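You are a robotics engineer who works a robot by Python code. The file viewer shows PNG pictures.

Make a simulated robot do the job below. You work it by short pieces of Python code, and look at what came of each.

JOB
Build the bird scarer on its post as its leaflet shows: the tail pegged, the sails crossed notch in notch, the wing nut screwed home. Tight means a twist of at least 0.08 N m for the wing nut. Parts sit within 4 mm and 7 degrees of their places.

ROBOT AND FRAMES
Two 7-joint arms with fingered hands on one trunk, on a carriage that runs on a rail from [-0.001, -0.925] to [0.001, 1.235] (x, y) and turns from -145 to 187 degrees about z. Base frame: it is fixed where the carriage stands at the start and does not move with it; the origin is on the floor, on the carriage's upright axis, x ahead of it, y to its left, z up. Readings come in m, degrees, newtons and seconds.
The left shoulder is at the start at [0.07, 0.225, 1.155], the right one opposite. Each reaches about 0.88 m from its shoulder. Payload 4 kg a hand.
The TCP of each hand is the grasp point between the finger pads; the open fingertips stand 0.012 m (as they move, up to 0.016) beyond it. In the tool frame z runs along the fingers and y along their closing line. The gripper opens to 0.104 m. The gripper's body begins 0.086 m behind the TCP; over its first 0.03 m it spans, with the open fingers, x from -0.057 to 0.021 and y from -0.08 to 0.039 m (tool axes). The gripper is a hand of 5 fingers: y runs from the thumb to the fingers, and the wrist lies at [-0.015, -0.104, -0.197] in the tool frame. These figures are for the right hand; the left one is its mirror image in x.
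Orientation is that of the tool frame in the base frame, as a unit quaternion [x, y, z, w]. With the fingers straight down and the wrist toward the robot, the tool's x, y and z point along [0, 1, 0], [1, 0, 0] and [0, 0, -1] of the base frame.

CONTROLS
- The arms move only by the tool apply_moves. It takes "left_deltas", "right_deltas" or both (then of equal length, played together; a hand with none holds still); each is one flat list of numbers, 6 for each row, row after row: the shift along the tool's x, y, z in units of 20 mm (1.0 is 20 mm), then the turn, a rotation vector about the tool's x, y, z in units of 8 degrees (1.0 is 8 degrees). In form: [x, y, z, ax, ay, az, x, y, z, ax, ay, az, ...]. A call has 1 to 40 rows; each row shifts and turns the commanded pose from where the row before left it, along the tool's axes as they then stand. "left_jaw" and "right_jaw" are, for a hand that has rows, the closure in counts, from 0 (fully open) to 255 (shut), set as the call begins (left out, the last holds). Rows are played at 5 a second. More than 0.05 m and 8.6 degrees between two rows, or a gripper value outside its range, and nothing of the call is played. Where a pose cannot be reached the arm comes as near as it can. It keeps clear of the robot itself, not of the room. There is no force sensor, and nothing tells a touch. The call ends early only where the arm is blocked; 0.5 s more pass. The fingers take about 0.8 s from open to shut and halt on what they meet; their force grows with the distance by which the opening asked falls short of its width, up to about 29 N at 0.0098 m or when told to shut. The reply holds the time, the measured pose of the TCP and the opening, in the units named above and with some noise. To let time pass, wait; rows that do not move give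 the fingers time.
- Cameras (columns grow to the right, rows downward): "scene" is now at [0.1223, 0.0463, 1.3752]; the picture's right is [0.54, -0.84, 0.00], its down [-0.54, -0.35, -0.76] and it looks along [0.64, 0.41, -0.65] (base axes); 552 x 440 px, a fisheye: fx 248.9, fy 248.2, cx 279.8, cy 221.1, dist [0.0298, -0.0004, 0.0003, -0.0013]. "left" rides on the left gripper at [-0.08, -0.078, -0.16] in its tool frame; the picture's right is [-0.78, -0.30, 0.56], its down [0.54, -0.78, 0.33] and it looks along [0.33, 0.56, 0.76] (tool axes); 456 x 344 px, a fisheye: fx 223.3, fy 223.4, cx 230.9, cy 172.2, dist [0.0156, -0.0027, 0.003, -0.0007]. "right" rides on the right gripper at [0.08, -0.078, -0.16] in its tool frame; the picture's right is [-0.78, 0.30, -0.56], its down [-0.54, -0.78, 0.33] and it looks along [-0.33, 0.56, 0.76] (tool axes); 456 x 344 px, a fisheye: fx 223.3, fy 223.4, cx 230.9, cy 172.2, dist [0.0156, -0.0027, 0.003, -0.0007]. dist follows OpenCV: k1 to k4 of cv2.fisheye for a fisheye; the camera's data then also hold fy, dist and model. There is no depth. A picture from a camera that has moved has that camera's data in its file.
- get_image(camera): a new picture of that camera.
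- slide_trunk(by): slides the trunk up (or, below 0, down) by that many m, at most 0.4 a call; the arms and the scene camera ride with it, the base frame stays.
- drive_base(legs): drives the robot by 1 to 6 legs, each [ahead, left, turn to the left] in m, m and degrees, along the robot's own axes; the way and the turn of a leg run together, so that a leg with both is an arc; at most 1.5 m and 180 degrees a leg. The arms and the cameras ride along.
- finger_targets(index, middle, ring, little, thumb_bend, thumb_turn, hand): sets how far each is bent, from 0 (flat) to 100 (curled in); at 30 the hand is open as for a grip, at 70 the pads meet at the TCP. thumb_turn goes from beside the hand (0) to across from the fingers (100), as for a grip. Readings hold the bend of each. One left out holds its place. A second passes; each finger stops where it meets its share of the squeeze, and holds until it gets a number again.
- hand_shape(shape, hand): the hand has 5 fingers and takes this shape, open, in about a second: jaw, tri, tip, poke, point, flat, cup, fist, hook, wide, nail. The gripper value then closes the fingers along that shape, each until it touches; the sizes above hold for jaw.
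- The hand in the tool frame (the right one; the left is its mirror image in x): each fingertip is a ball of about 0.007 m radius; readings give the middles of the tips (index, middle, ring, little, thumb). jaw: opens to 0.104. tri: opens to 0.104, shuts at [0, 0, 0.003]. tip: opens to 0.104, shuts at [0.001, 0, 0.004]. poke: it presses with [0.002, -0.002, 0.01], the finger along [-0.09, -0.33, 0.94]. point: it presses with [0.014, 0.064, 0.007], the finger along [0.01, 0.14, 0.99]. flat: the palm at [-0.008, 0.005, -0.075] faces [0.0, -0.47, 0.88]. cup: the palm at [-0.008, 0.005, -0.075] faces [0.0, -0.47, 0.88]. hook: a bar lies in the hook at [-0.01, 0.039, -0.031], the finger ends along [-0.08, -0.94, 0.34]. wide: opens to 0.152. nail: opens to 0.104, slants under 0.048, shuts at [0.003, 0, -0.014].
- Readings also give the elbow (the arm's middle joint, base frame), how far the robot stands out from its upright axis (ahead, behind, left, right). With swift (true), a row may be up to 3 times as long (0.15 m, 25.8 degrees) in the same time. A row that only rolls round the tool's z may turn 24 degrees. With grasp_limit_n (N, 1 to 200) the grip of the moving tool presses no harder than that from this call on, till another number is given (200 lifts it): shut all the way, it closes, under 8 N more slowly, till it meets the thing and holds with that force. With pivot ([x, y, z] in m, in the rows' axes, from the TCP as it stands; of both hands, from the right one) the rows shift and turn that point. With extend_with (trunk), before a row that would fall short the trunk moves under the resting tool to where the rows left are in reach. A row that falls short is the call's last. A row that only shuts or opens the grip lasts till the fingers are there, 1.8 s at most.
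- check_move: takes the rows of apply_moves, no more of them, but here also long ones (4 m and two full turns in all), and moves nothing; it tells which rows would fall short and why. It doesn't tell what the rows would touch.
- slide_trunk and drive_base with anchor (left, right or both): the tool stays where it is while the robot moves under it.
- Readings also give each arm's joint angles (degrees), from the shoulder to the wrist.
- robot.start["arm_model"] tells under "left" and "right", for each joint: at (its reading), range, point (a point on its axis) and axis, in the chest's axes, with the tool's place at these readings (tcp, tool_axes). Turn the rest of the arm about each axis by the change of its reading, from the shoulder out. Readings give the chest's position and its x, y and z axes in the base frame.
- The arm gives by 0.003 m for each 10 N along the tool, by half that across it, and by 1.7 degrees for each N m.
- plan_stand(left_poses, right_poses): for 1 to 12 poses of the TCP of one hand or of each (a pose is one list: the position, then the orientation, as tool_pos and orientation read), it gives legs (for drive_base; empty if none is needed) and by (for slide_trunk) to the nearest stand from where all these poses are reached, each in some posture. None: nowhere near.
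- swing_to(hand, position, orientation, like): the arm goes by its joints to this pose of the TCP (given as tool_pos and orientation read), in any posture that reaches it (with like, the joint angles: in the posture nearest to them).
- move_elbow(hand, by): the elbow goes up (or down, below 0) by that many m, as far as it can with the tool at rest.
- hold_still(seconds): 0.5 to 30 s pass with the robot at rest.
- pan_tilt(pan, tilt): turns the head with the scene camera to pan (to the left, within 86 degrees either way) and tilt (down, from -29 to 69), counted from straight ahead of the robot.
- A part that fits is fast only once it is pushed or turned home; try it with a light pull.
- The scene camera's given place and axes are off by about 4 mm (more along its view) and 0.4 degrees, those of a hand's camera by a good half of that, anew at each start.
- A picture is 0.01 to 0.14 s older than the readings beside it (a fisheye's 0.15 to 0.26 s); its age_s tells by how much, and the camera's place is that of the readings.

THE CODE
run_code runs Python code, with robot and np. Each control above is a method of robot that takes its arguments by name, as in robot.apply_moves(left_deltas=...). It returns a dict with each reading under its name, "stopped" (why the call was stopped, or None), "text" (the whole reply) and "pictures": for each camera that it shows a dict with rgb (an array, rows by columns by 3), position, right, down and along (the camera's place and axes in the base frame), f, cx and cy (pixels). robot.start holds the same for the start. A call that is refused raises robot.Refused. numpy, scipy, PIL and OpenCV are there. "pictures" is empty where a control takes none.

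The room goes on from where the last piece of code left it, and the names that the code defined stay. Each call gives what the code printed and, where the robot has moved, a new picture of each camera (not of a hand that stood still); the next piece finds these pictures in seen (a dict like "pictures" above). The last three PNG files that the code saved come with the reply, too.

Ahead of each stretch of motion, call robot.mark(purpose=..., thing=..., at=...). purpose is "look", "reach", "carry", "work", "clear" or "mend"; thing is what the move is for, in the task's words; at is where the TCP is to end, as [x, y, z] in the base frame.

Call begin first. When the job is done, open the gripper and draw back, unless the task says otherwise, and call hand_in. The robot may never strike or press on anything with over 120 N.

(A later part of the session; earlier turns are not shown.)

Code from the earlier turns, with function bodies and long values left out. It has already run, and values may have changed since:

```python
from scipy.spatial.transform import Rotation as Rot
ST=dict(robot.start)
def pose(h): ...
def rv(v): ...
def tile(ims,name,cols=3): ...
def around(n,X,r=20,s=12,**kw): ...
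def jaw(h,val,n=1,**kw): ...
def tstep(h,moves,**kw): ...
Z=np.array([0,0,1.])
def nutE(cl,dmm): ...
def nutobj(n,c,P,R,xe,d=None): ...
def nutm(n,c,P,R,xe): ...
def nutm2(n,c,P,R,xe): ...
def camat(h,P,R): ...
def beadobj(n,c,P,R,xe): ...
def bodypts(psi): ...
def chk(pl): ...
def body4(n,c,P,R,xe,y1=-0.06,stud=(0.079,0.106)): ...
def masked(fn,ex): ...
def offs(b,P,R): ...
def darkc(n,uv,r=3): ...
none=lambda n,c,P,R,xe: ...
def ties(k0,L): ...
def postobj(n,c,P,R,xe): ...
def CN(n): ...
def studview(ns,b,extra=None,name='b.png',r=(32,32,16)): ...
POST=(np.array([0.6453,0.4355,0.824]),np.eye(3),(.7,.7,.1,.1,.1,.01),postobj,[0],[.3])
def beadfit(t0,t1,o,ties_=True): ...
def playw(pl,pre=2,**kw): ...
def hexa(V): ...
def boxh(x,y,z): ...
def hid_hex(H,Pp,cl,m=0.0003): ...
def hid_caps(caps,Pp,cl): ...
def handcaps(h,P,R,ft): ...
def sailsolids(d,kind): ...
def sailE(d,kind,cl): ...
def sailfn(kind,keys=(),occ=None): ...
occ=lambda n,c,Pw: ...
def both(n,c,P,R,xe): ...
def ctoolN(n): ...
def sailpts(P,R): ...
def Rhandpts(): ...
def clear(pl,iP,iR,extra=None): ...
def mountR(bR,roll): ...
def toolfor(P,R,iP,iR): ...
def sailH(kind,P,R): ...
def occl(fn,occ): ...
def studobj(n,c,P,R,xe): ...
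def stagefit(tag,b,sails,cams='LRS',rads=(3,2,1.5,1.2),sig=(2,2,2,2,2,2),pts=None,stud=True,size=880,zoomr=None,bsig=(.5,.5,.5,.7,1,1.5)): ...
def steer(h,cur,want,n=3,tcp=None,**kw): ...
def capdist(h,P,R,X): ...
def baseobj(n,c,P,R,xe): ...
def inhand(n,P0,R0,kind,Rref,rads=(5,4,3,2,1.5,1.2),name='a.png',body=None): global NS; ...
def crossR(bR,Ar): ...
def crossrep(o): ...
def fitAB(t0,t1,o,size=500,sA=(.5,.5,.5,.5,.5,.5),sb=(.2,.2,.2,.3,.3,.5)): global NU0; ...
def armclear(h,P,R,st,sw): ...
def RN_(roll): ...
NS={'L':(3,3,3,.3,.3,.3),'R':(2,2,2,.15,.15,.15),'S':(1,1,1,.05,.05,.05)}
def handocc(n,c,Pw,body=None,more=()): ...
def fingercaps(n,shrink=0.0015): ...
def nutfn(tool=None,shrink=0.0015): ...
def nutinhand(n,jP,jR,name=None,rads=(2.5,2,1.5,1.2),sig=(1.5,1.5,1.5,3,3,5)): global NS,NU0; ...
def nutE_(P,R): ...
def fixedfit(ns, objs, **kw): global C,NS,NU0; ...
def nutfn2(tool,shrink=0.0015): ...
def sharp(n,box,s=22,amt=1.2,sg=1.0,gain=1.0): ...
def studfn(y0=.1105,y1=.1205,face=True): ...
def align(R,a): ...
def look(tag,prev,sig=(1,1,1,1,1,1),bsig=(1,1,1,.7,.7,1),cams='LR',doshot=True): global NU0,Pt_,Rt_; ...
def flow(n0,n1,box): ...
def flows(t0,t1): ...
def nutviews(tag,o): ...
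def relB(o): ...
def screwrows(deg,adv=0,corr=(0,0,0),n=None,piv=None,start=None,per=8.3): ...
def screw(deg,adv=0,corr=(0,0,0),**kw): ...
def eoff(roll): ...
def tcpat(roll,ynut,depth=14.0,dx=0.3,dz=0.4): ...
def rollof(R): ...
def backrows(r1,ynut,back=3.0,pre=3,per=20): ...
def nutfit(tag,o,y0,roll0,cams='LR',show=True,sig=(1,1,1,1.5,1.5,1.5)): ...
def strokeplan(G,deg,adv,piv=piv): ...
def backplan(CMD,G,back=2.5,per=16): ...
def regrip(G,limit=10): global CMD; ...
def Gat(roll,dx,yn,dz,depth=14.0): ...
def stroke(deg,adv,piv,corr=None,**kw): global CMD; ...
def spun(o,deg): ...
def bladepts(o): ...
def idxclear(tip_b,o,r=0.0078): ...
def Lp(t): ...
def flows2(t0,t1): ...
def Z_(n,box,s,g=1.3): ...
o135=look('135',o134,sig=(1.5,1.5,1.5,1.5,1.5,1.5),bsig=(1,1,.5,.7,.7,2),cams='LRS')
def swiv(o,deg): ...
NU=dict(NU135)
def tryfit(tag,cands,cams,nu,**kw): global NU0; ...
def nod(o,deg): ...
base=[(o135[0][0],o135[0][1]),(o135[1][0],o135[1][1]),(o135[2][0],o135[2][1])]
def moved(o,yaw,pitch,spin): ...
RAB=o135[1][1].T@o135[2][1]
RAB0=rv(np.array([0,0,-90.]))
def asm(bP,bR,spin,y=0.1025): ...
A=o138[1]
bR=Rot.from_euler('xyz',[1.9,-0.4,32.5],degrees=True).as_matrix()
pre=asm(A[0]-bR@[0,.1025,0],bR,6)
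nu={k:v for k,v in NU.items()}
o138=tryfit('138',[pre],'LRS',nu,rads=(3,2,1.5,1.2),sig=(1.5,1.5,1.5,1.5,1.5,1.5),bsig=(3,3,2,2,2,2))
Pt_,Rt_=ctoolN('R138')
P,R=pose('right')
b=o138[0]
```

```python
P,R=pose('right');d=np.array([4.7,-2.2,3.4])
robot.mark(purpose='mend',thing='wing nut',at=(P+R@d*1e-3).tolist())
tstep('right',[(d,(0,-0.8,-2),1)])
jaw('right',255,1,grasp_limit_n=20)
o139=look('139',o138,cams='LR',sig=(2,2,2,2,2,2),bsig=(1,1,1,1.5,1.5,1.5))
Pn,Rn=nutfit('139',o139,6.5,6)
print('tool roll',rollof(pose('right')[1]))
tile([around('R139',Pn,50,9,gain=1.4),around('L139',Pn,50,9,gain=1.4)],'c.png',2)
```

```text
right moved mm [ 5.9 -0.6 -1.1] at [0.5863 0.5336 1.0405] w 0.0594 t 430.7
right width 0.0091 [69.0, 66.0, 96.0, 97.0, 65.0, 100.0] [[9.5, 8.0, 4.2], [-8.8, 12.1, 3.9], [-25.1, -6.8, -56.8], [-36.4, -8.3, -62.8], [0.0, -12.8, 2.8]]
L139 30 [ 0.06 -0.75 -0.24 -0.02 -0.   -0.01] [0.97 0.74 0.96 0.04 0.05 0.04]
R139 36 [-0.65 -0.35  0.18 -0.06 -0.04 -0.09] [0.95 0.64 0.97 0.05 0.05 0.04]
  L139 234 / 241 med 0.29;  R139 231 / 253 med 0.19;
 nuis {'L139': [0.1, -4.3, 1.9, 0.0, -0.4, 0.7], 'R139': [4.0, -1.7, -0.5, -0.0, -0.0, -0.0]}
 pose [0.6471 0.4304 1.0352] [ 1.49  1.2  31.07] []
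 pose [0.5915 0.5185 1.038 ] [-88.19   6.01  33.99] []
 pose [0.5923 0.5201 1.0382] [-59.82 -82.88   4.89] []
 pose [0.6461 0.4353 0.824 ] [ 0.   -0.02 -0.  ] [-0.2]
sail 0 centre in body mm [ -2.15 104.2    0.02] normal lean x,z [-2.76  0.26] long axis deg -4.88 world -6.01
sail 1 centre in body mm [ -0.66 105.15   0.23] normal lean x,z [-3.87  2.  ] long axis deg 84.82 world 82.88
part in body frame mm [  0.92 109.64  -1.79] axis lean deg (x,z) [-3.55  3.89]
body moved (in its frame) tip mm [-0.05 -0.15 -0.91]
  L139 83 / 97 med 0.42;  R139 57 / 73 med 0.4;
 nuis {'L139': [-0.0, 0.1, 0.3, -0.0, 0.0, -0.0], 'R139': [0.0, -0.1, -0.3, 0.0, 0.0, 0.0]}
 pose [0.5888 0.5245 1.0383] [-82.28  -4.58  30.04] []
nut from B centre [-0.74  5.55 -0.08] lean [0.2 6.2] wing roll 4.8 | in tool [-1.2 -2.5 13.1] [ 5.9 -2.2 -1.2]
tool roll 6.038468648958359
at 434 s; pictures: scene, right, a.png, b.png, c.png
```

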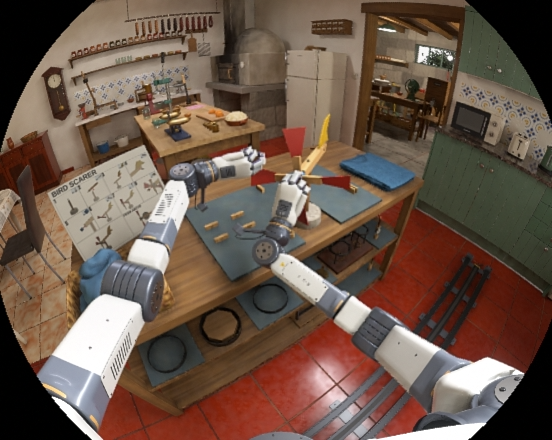

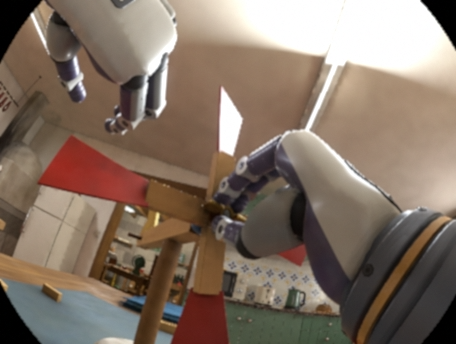

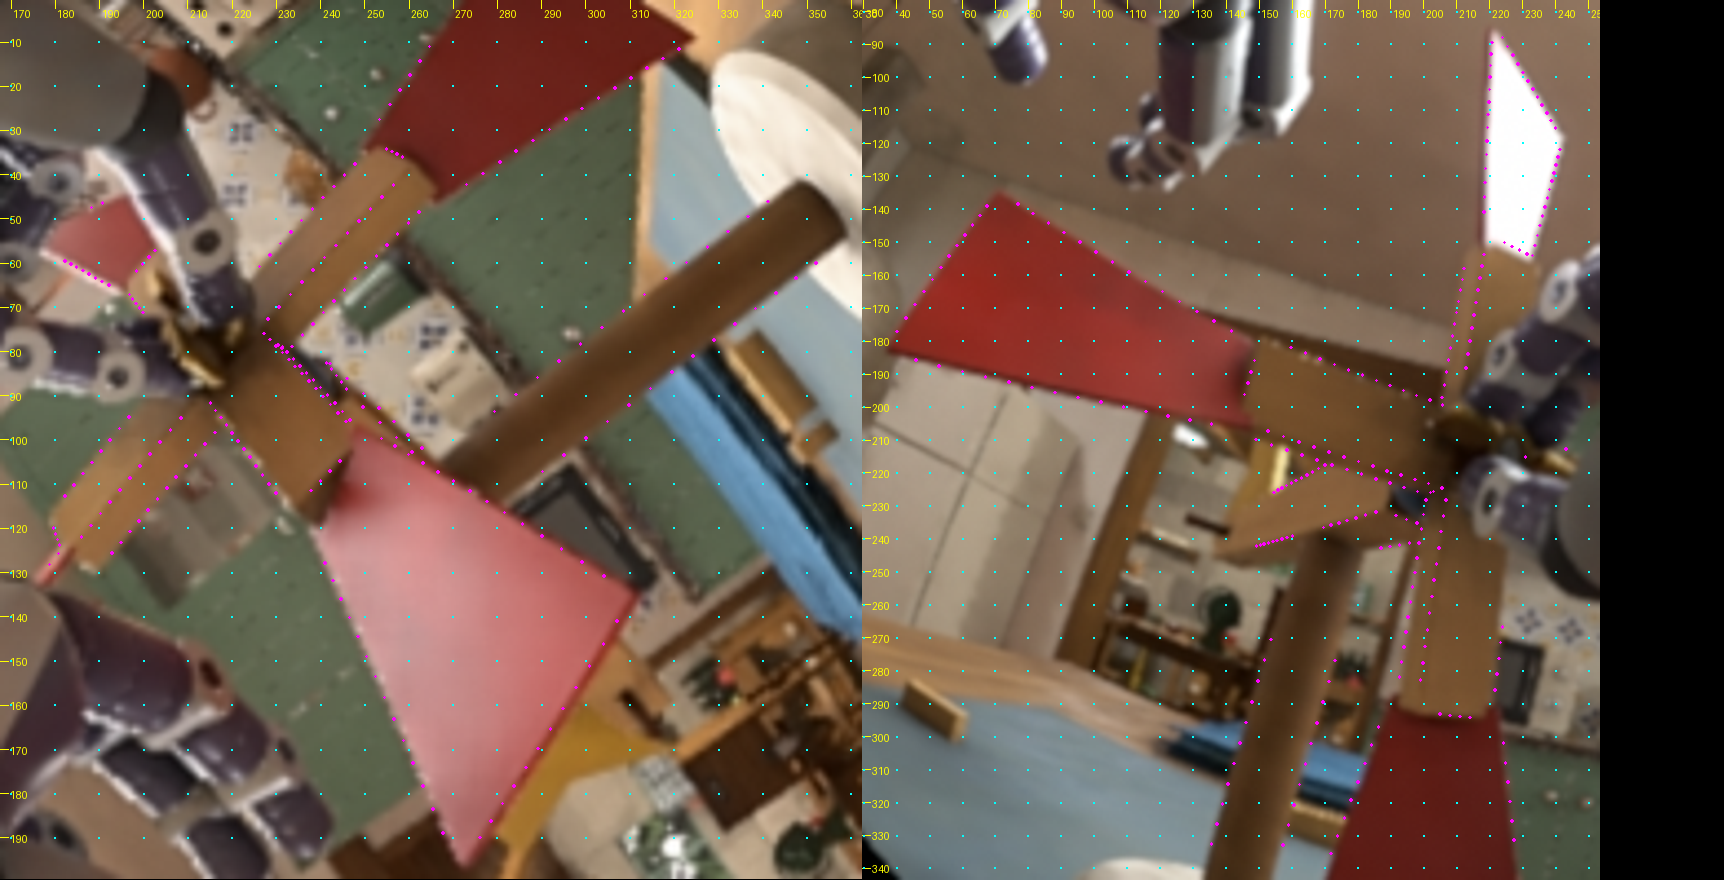

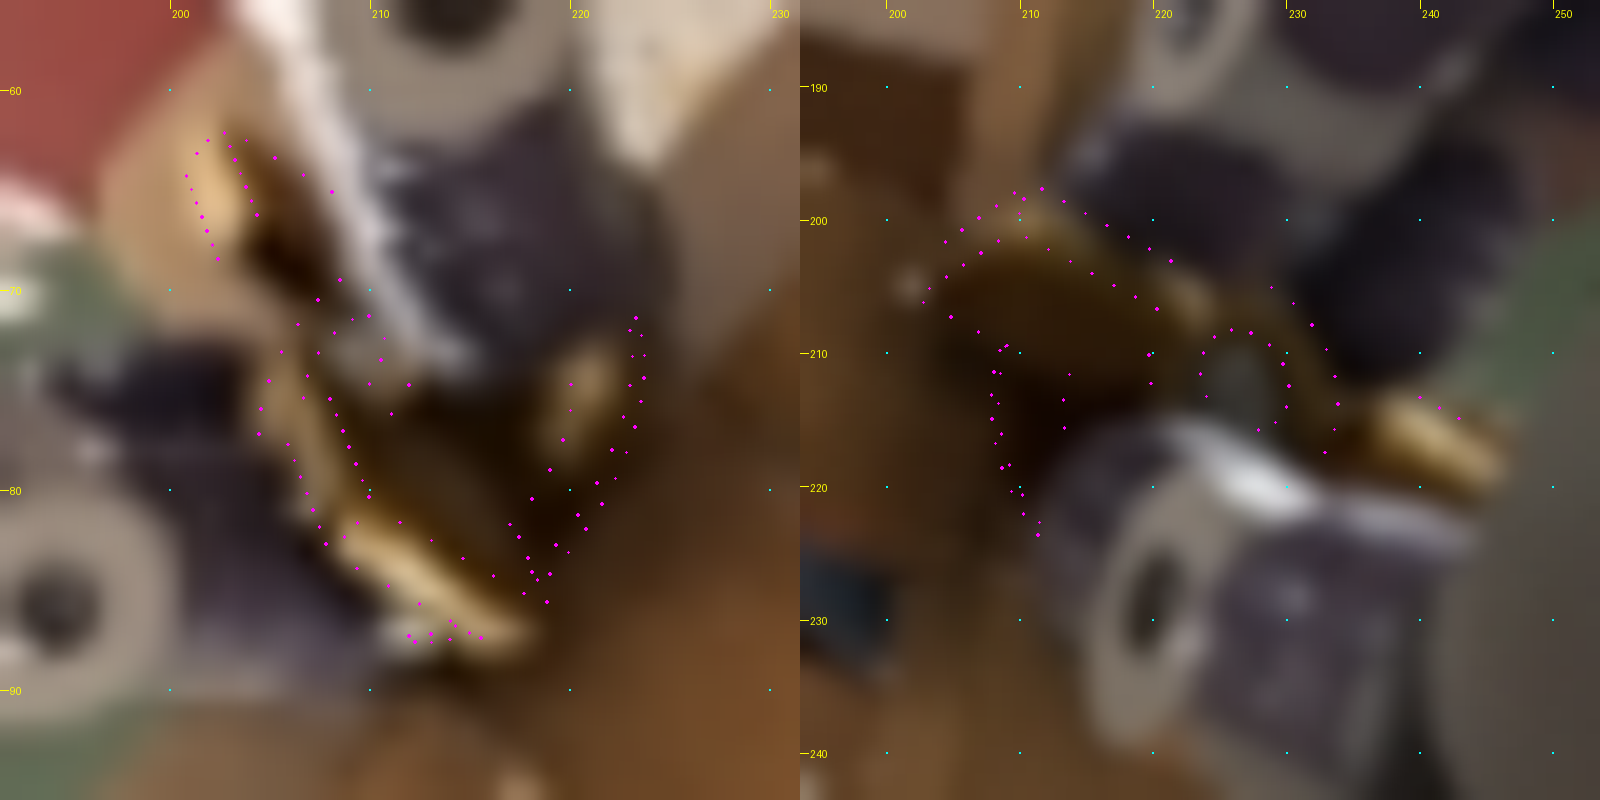

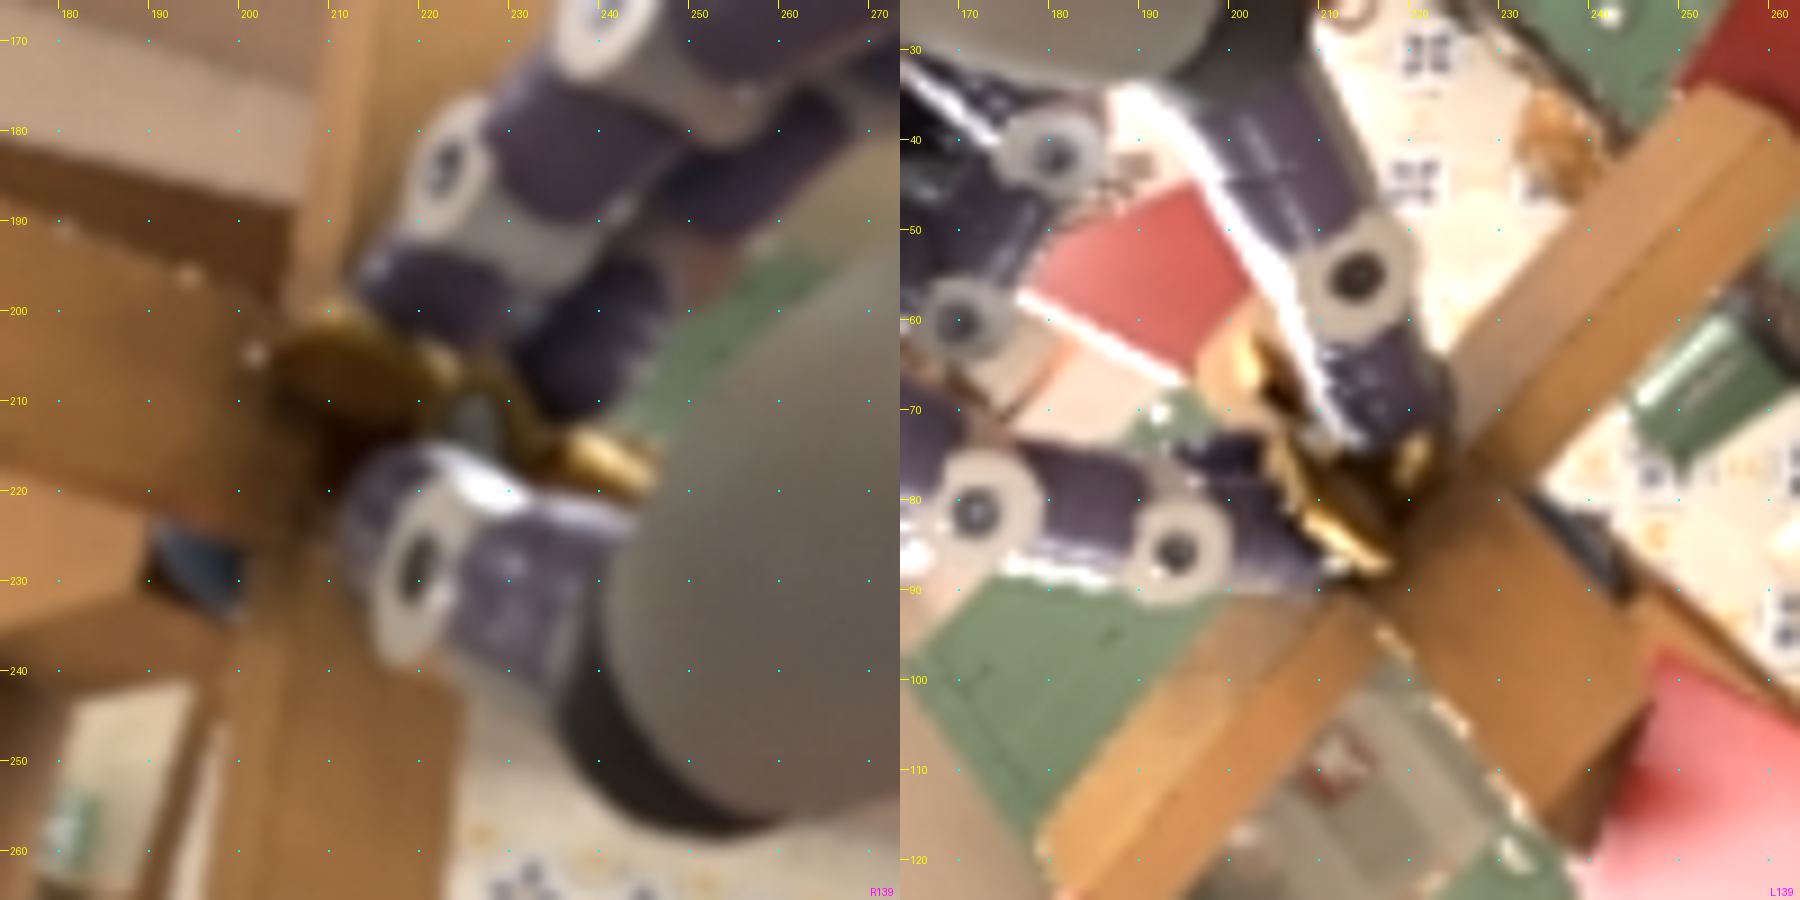

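```python
Bf=Rot.from_euler('xyz',[1.6,0,32.3],degrees=True).as_matrix();ub=Bf[:,1].copy();AX=-ub
CMD=pose('right');piv=np.array([-0.0012,-0.0022,0.013])
stroke(16,0,piv,corr=(0,0,0))
o140=look('140',o139,cams='LR',sig=(2,2,2,2,2,2),bsig=(1,1,1,1.5,1.5,1.5))
Pn,Rn=nutfit('140',o140,6.0,11)
print('tool roll',rollof(pose('right')[1]));flows2('139','140')
tile([around('R140',Pn,50,9,gain=1.4),around('L140',Pn,50,9,gain=1.4)],'c.png',2)
```

```text
right at [0.586  0.5339 1.0406] err mm [ 0.2 -0.5  0.2] deg [ 0.1 -0.1  0.1] w 0.0084 q [ 45.   1. -45.  62. -91. -81. 115.]
None 434.7 [[8.4, 5.5, 2.1], [-8.1, 13.0, 4.6], [-1.0, -11.8, 2.2]]
L140 21 [-0.1  -0.54 -0.23  0.01  0.01 -0.  ] [0.99 0.97 1.   0.05 0.06 0.05]
R140 0 [0. 0. 0. 0. 0. 0.] [1.   1.   1.   0.06 0.06 0.06]
  L140 222 / 233 med 0.22;  R140 218 / 249 med 0.28;
 nuis {'L140': [1.3, -4.8, 1.5, 0.1, -0.3, 0.5], 'R140': [4.1, -2.9, -1.3, -0.0, -0.1, 0.1]}
 pose [0.6475 0.4303 1.0352] [ 0.96  1.67 30.27] []
 pose [0.5893 0.5173 1.0373] [-89.67   6.44  35.31] []
 pose [0.5902 0.5194 1.0382] [-62.   -82.68   7.65] []
 pose [0.6462 0.4352 0.824 ] [ 0.01 -0.01 -0.  ] [-0.4]
sail 0 centre in body mm [ -6.51 104.49   0.21] normal lean x,z [-5.   -0.78] long axis deg -4.87 world -6.44
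sail 1 centre in body mm [ -4.69 105.87   1.08] normal lean x,z [-5.26  2.32] long axis deg 84.91 world 82.68
part in body frame mm [ -1.54 110.87   0.32] axis lean deg (x,z) [-5.27  3.69]
body moved (in its frame) tip mm [ 2.04 -0.32 -1.08]
  L140 72 / 84 med 0.36;  R140 52 / 67 med 0.57;
 nuis {'L140': [0.0, 0.0, 0.2, -0.0, 0.0, 0.0], 'R140': [-0.0, -0.1, -0.2, 0.0, -0.0, -0.0]}
 pose [0.5867 0.5236 1.0387] [-89.83  -9.29  34.65] []
nut from B centre [-0.85  5.38  0.39] lean [-4.4 -0.9] wing roll 9.3 | in tool [-2.3 -2.1 13.7] [ -0.8   2.8 -12.7]
tool roll 22.00632549949668
[('lower blade', array([ 0.1 , -1.48], dtype=float32)), ('far blade', array([ 0.38, -0.71], dtype=float32)), ('post', array([0.09, 0.06], dtype=float32)), ('bg2', array([0.01, 0.02], dtype=float32))]
at 435 s; pictures: scene, right, a.png, b.png, c.png
```

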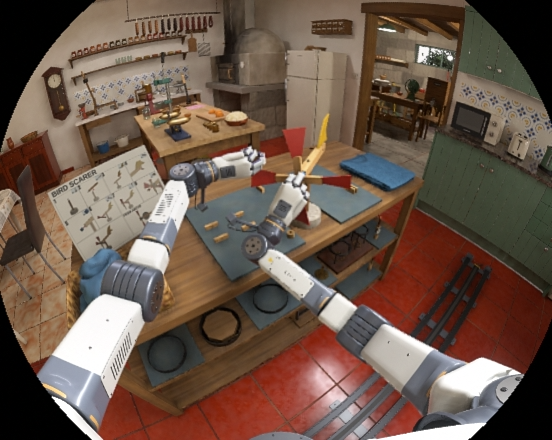

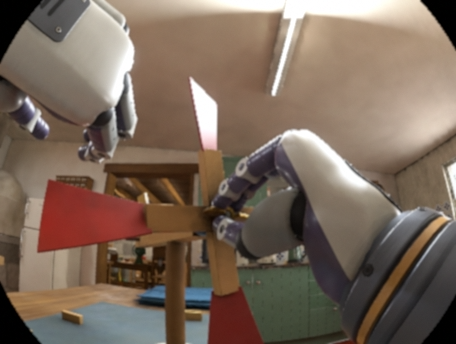

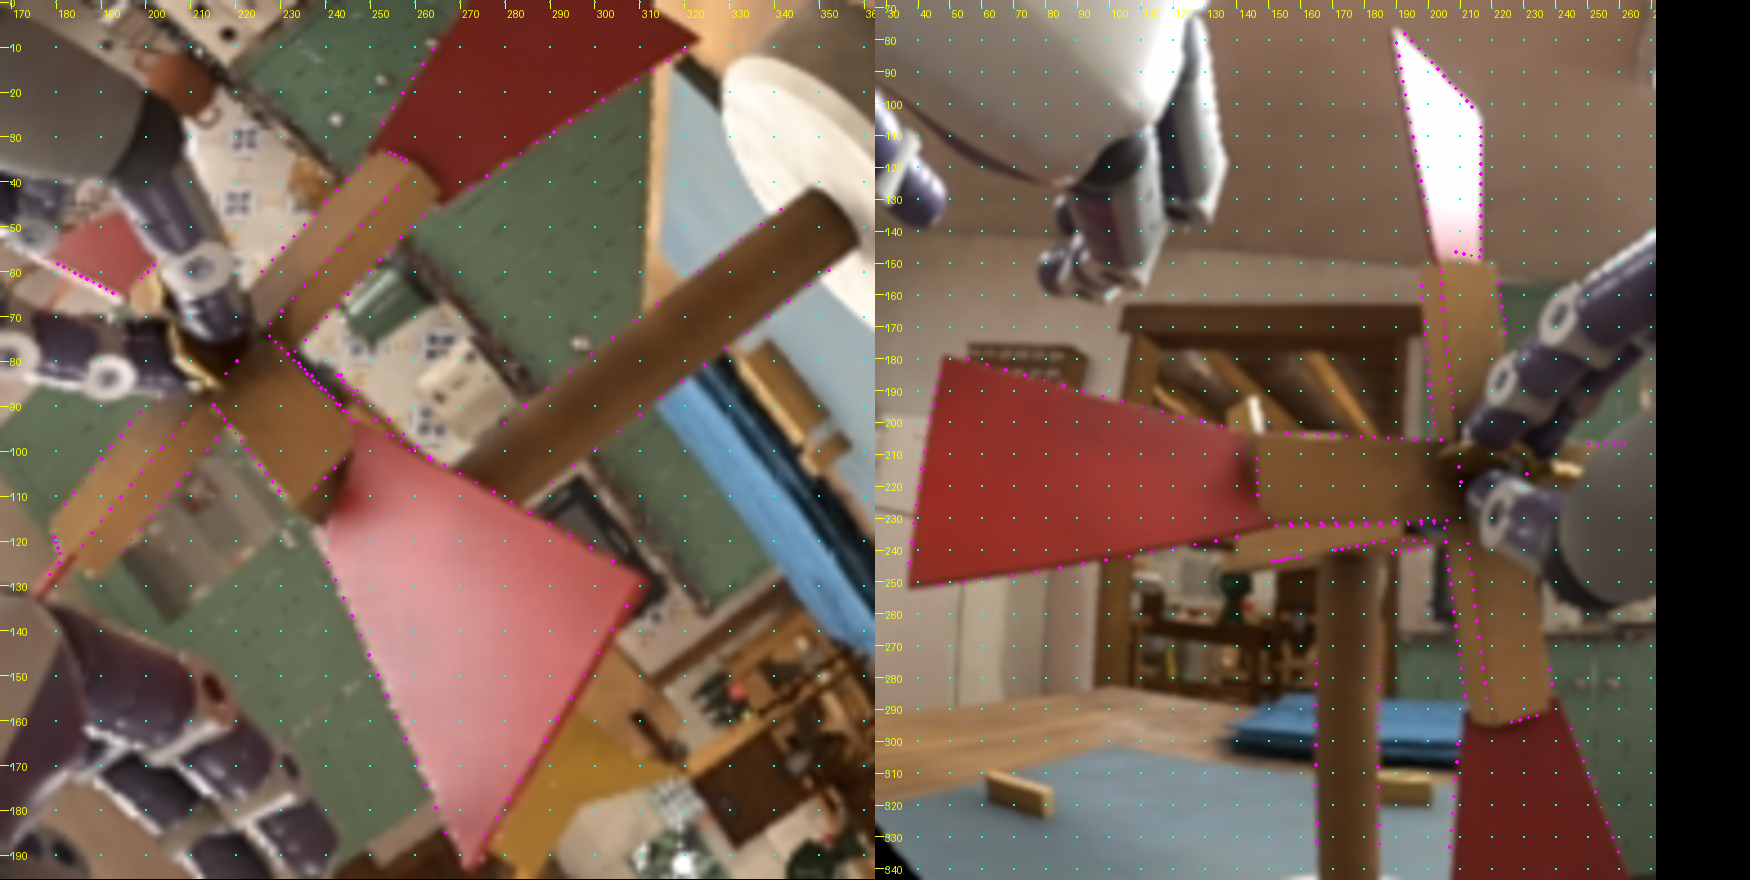

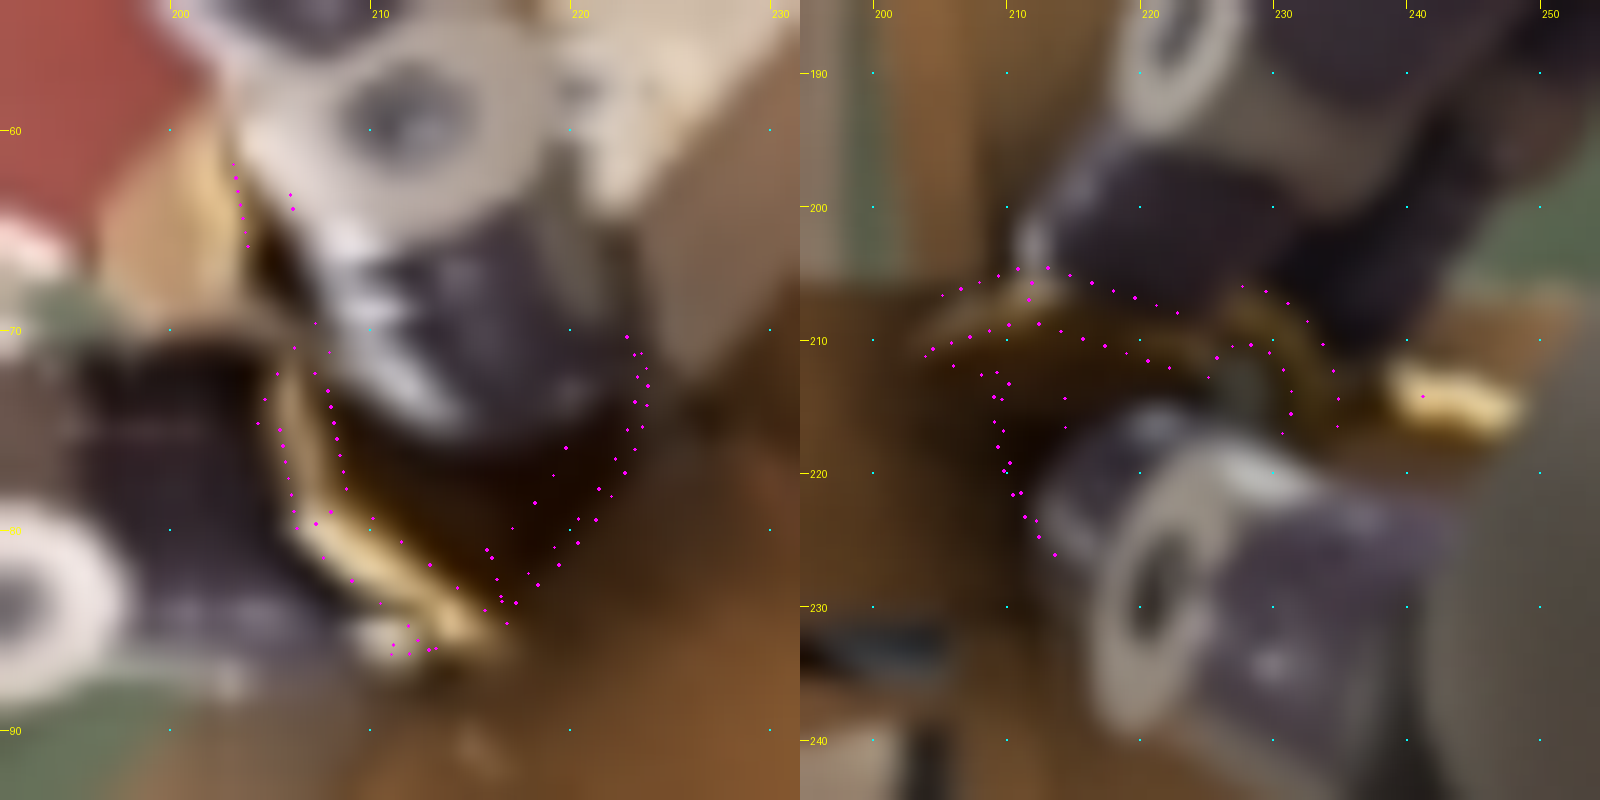

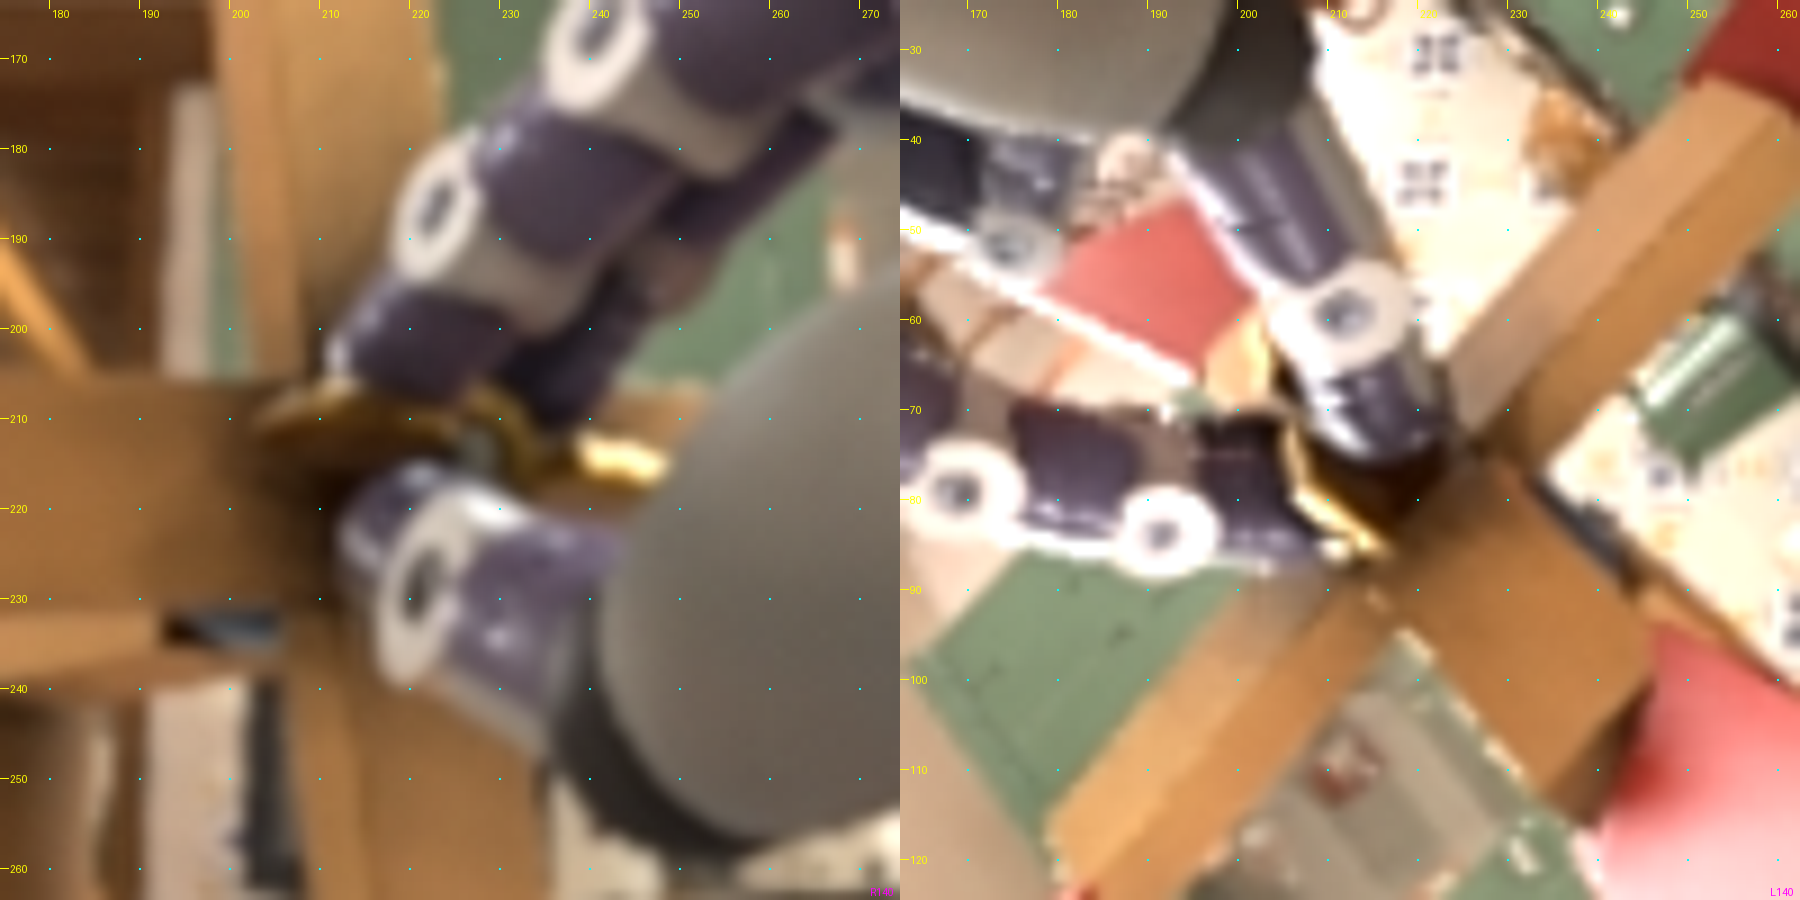

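```python
def caps_all(h,P,R):
    s=1 if h=='right' else -1
    return handcaps(h,P,R,ST[h+'_fingertips'])+[(P+R@[0.08*s,-0.078,-0.16],P+R@[0.05*s,-0.09,-0.19],0.03)]
def hh(Pr,Rr,Pl,Rl):
    m=1
    for a,b_,r in caps_all('left',Pl,Rl):
        X=a+np.linspace(0,1,8)[:,None]*(b_-a)
        m=min(m,capdist('right',Pr,Rr,X)*1e-3-r)
    return round(m*1000)
for dg in (0,16,26,32): print(dg,hh(CMD[0],rv(AX*dg)@CMD[1],*pose('left')))
assert hh(CMD[0],rv(AX*16)@CMD[1],*pose('left'))>10
piv=np.array([-0.0015,-0.0012,0.013])
stroke(16,0,piv,corr=(0,0,0))
o141=look('141',o140,cams='LRS',sig=(2,2,2,2,2,2),bsig=(1,1,1,1.5,1.5,1.5))
Pn,Rn=nutfit('141',o141,6.0,13)
print('tool roll',rollof(pose('right')[1]));flows2('140','141')
tile([around('R141',Pn,50,9,gain=1.4),around('L141',Pn,50,9,gain=1.4)],'c.png',2)
```

```text
0 59
16 40
26 31
32 28
right at [0.586  0.5339 1.0409] err mm [ 0.6 -0.3  0.3] deg [-0.2  0.2 -0.1] w 0.0081 q [ 50.  -3. -46.  55. -85. -90. 128.]
None 436.1 [[7.7, 2.0, 1.2], [-10.1, 14.2, 4.9], [-0.6, -10.1, 2.6]]
L141 20 [ 0.07 -0.67 -0.15 -0.04 -0.01  0.02] [0.98 0.97 1.   0.05 0.06 0.05]
R141 20 [-0.01 -0.02  0.    0.   -0.    0.  ] [0.99 0.98 0.99 0.05 0.05 0.05]
S141 1059 [-1.77  0.95 -0.04  0.11  0.03 -0.08] [0.47 0.19 0.34 0.01 0.02 0.01]
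  L141 193 / 216 med 0.29;  R141 204 / 237 med 0.3;  S141 285 / 298 med 0.18;
 nuis {'L141': [1.5, 0.2, 2.2, 0.3, -0.2, 0.6], 'R141': [3.6, -3.5, -1.1, -0.1, -0.3, 0.1], 'S141': [2.4, -0.6, -0.6, -0.0, -0.0, 0.0]}
 pose [0.6477 0.43   1.0358] [ 0.3  -1.68 33.68] []
 pose [0.5894 0.5163 1.0356] [-93.37   6.6   35.39] []
 pose [0.59   0.5166 1.0352] [-84.08 -82.02  28.23] []
 pose [0.6469 0.4354 0.824 ] [-0.01  0.02 -0.  ] [-0.6]
sail 0 centre in body mm [ -0.57 104.12  -0.71] normal lean x,z [-2.19 -3.58] long axis deg -8.29 world -6.6
sail 1 centre in body mm [  0.05 104.05  -1.09] normal lean x,z [-0.38  0.53] long axis deg 80.38 world 82.02
part in body frame mm [  7.54 111.54   2.74] axis lean deg (x,z) [-2.11  3.62]
body moved (in its frame) tip mm [-7.35 -0.58 -1.04]
  L141 55 / 67 med 0.23;  R141 37 / 47 med 0.45;
 nuis {'L141': [0.0, -0.0, -0.0, 0.0, -0.0, 0.0], 'R141': [-0.0, 0.0, 0.1, -0.0, -0.0, -0.0]}
 pose [0.5867 0.5206 1.0365] [-88.88 -11.47  35.15] []
nut from B centre [-0.45  5.13  1.24] lean [-1.7  0.8] wing roll 11.4 | in tool [-7.  -2.2 16.9] [  0.8   3.4 -26.1]
tool roll 37.81316909529042
[('lower blade', array([-0.04,  1.17], dtype=float32)), ('far blade', array([ 4.83, -2.77], dtype=float32)), ('post', array([-0.01, -0.04], dtype=float32)), ('bg2', array([ 0.03, -0.02], dtype=float32))]
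at 438 s; pictures: scene, right, a.png, b.png, c.png
```

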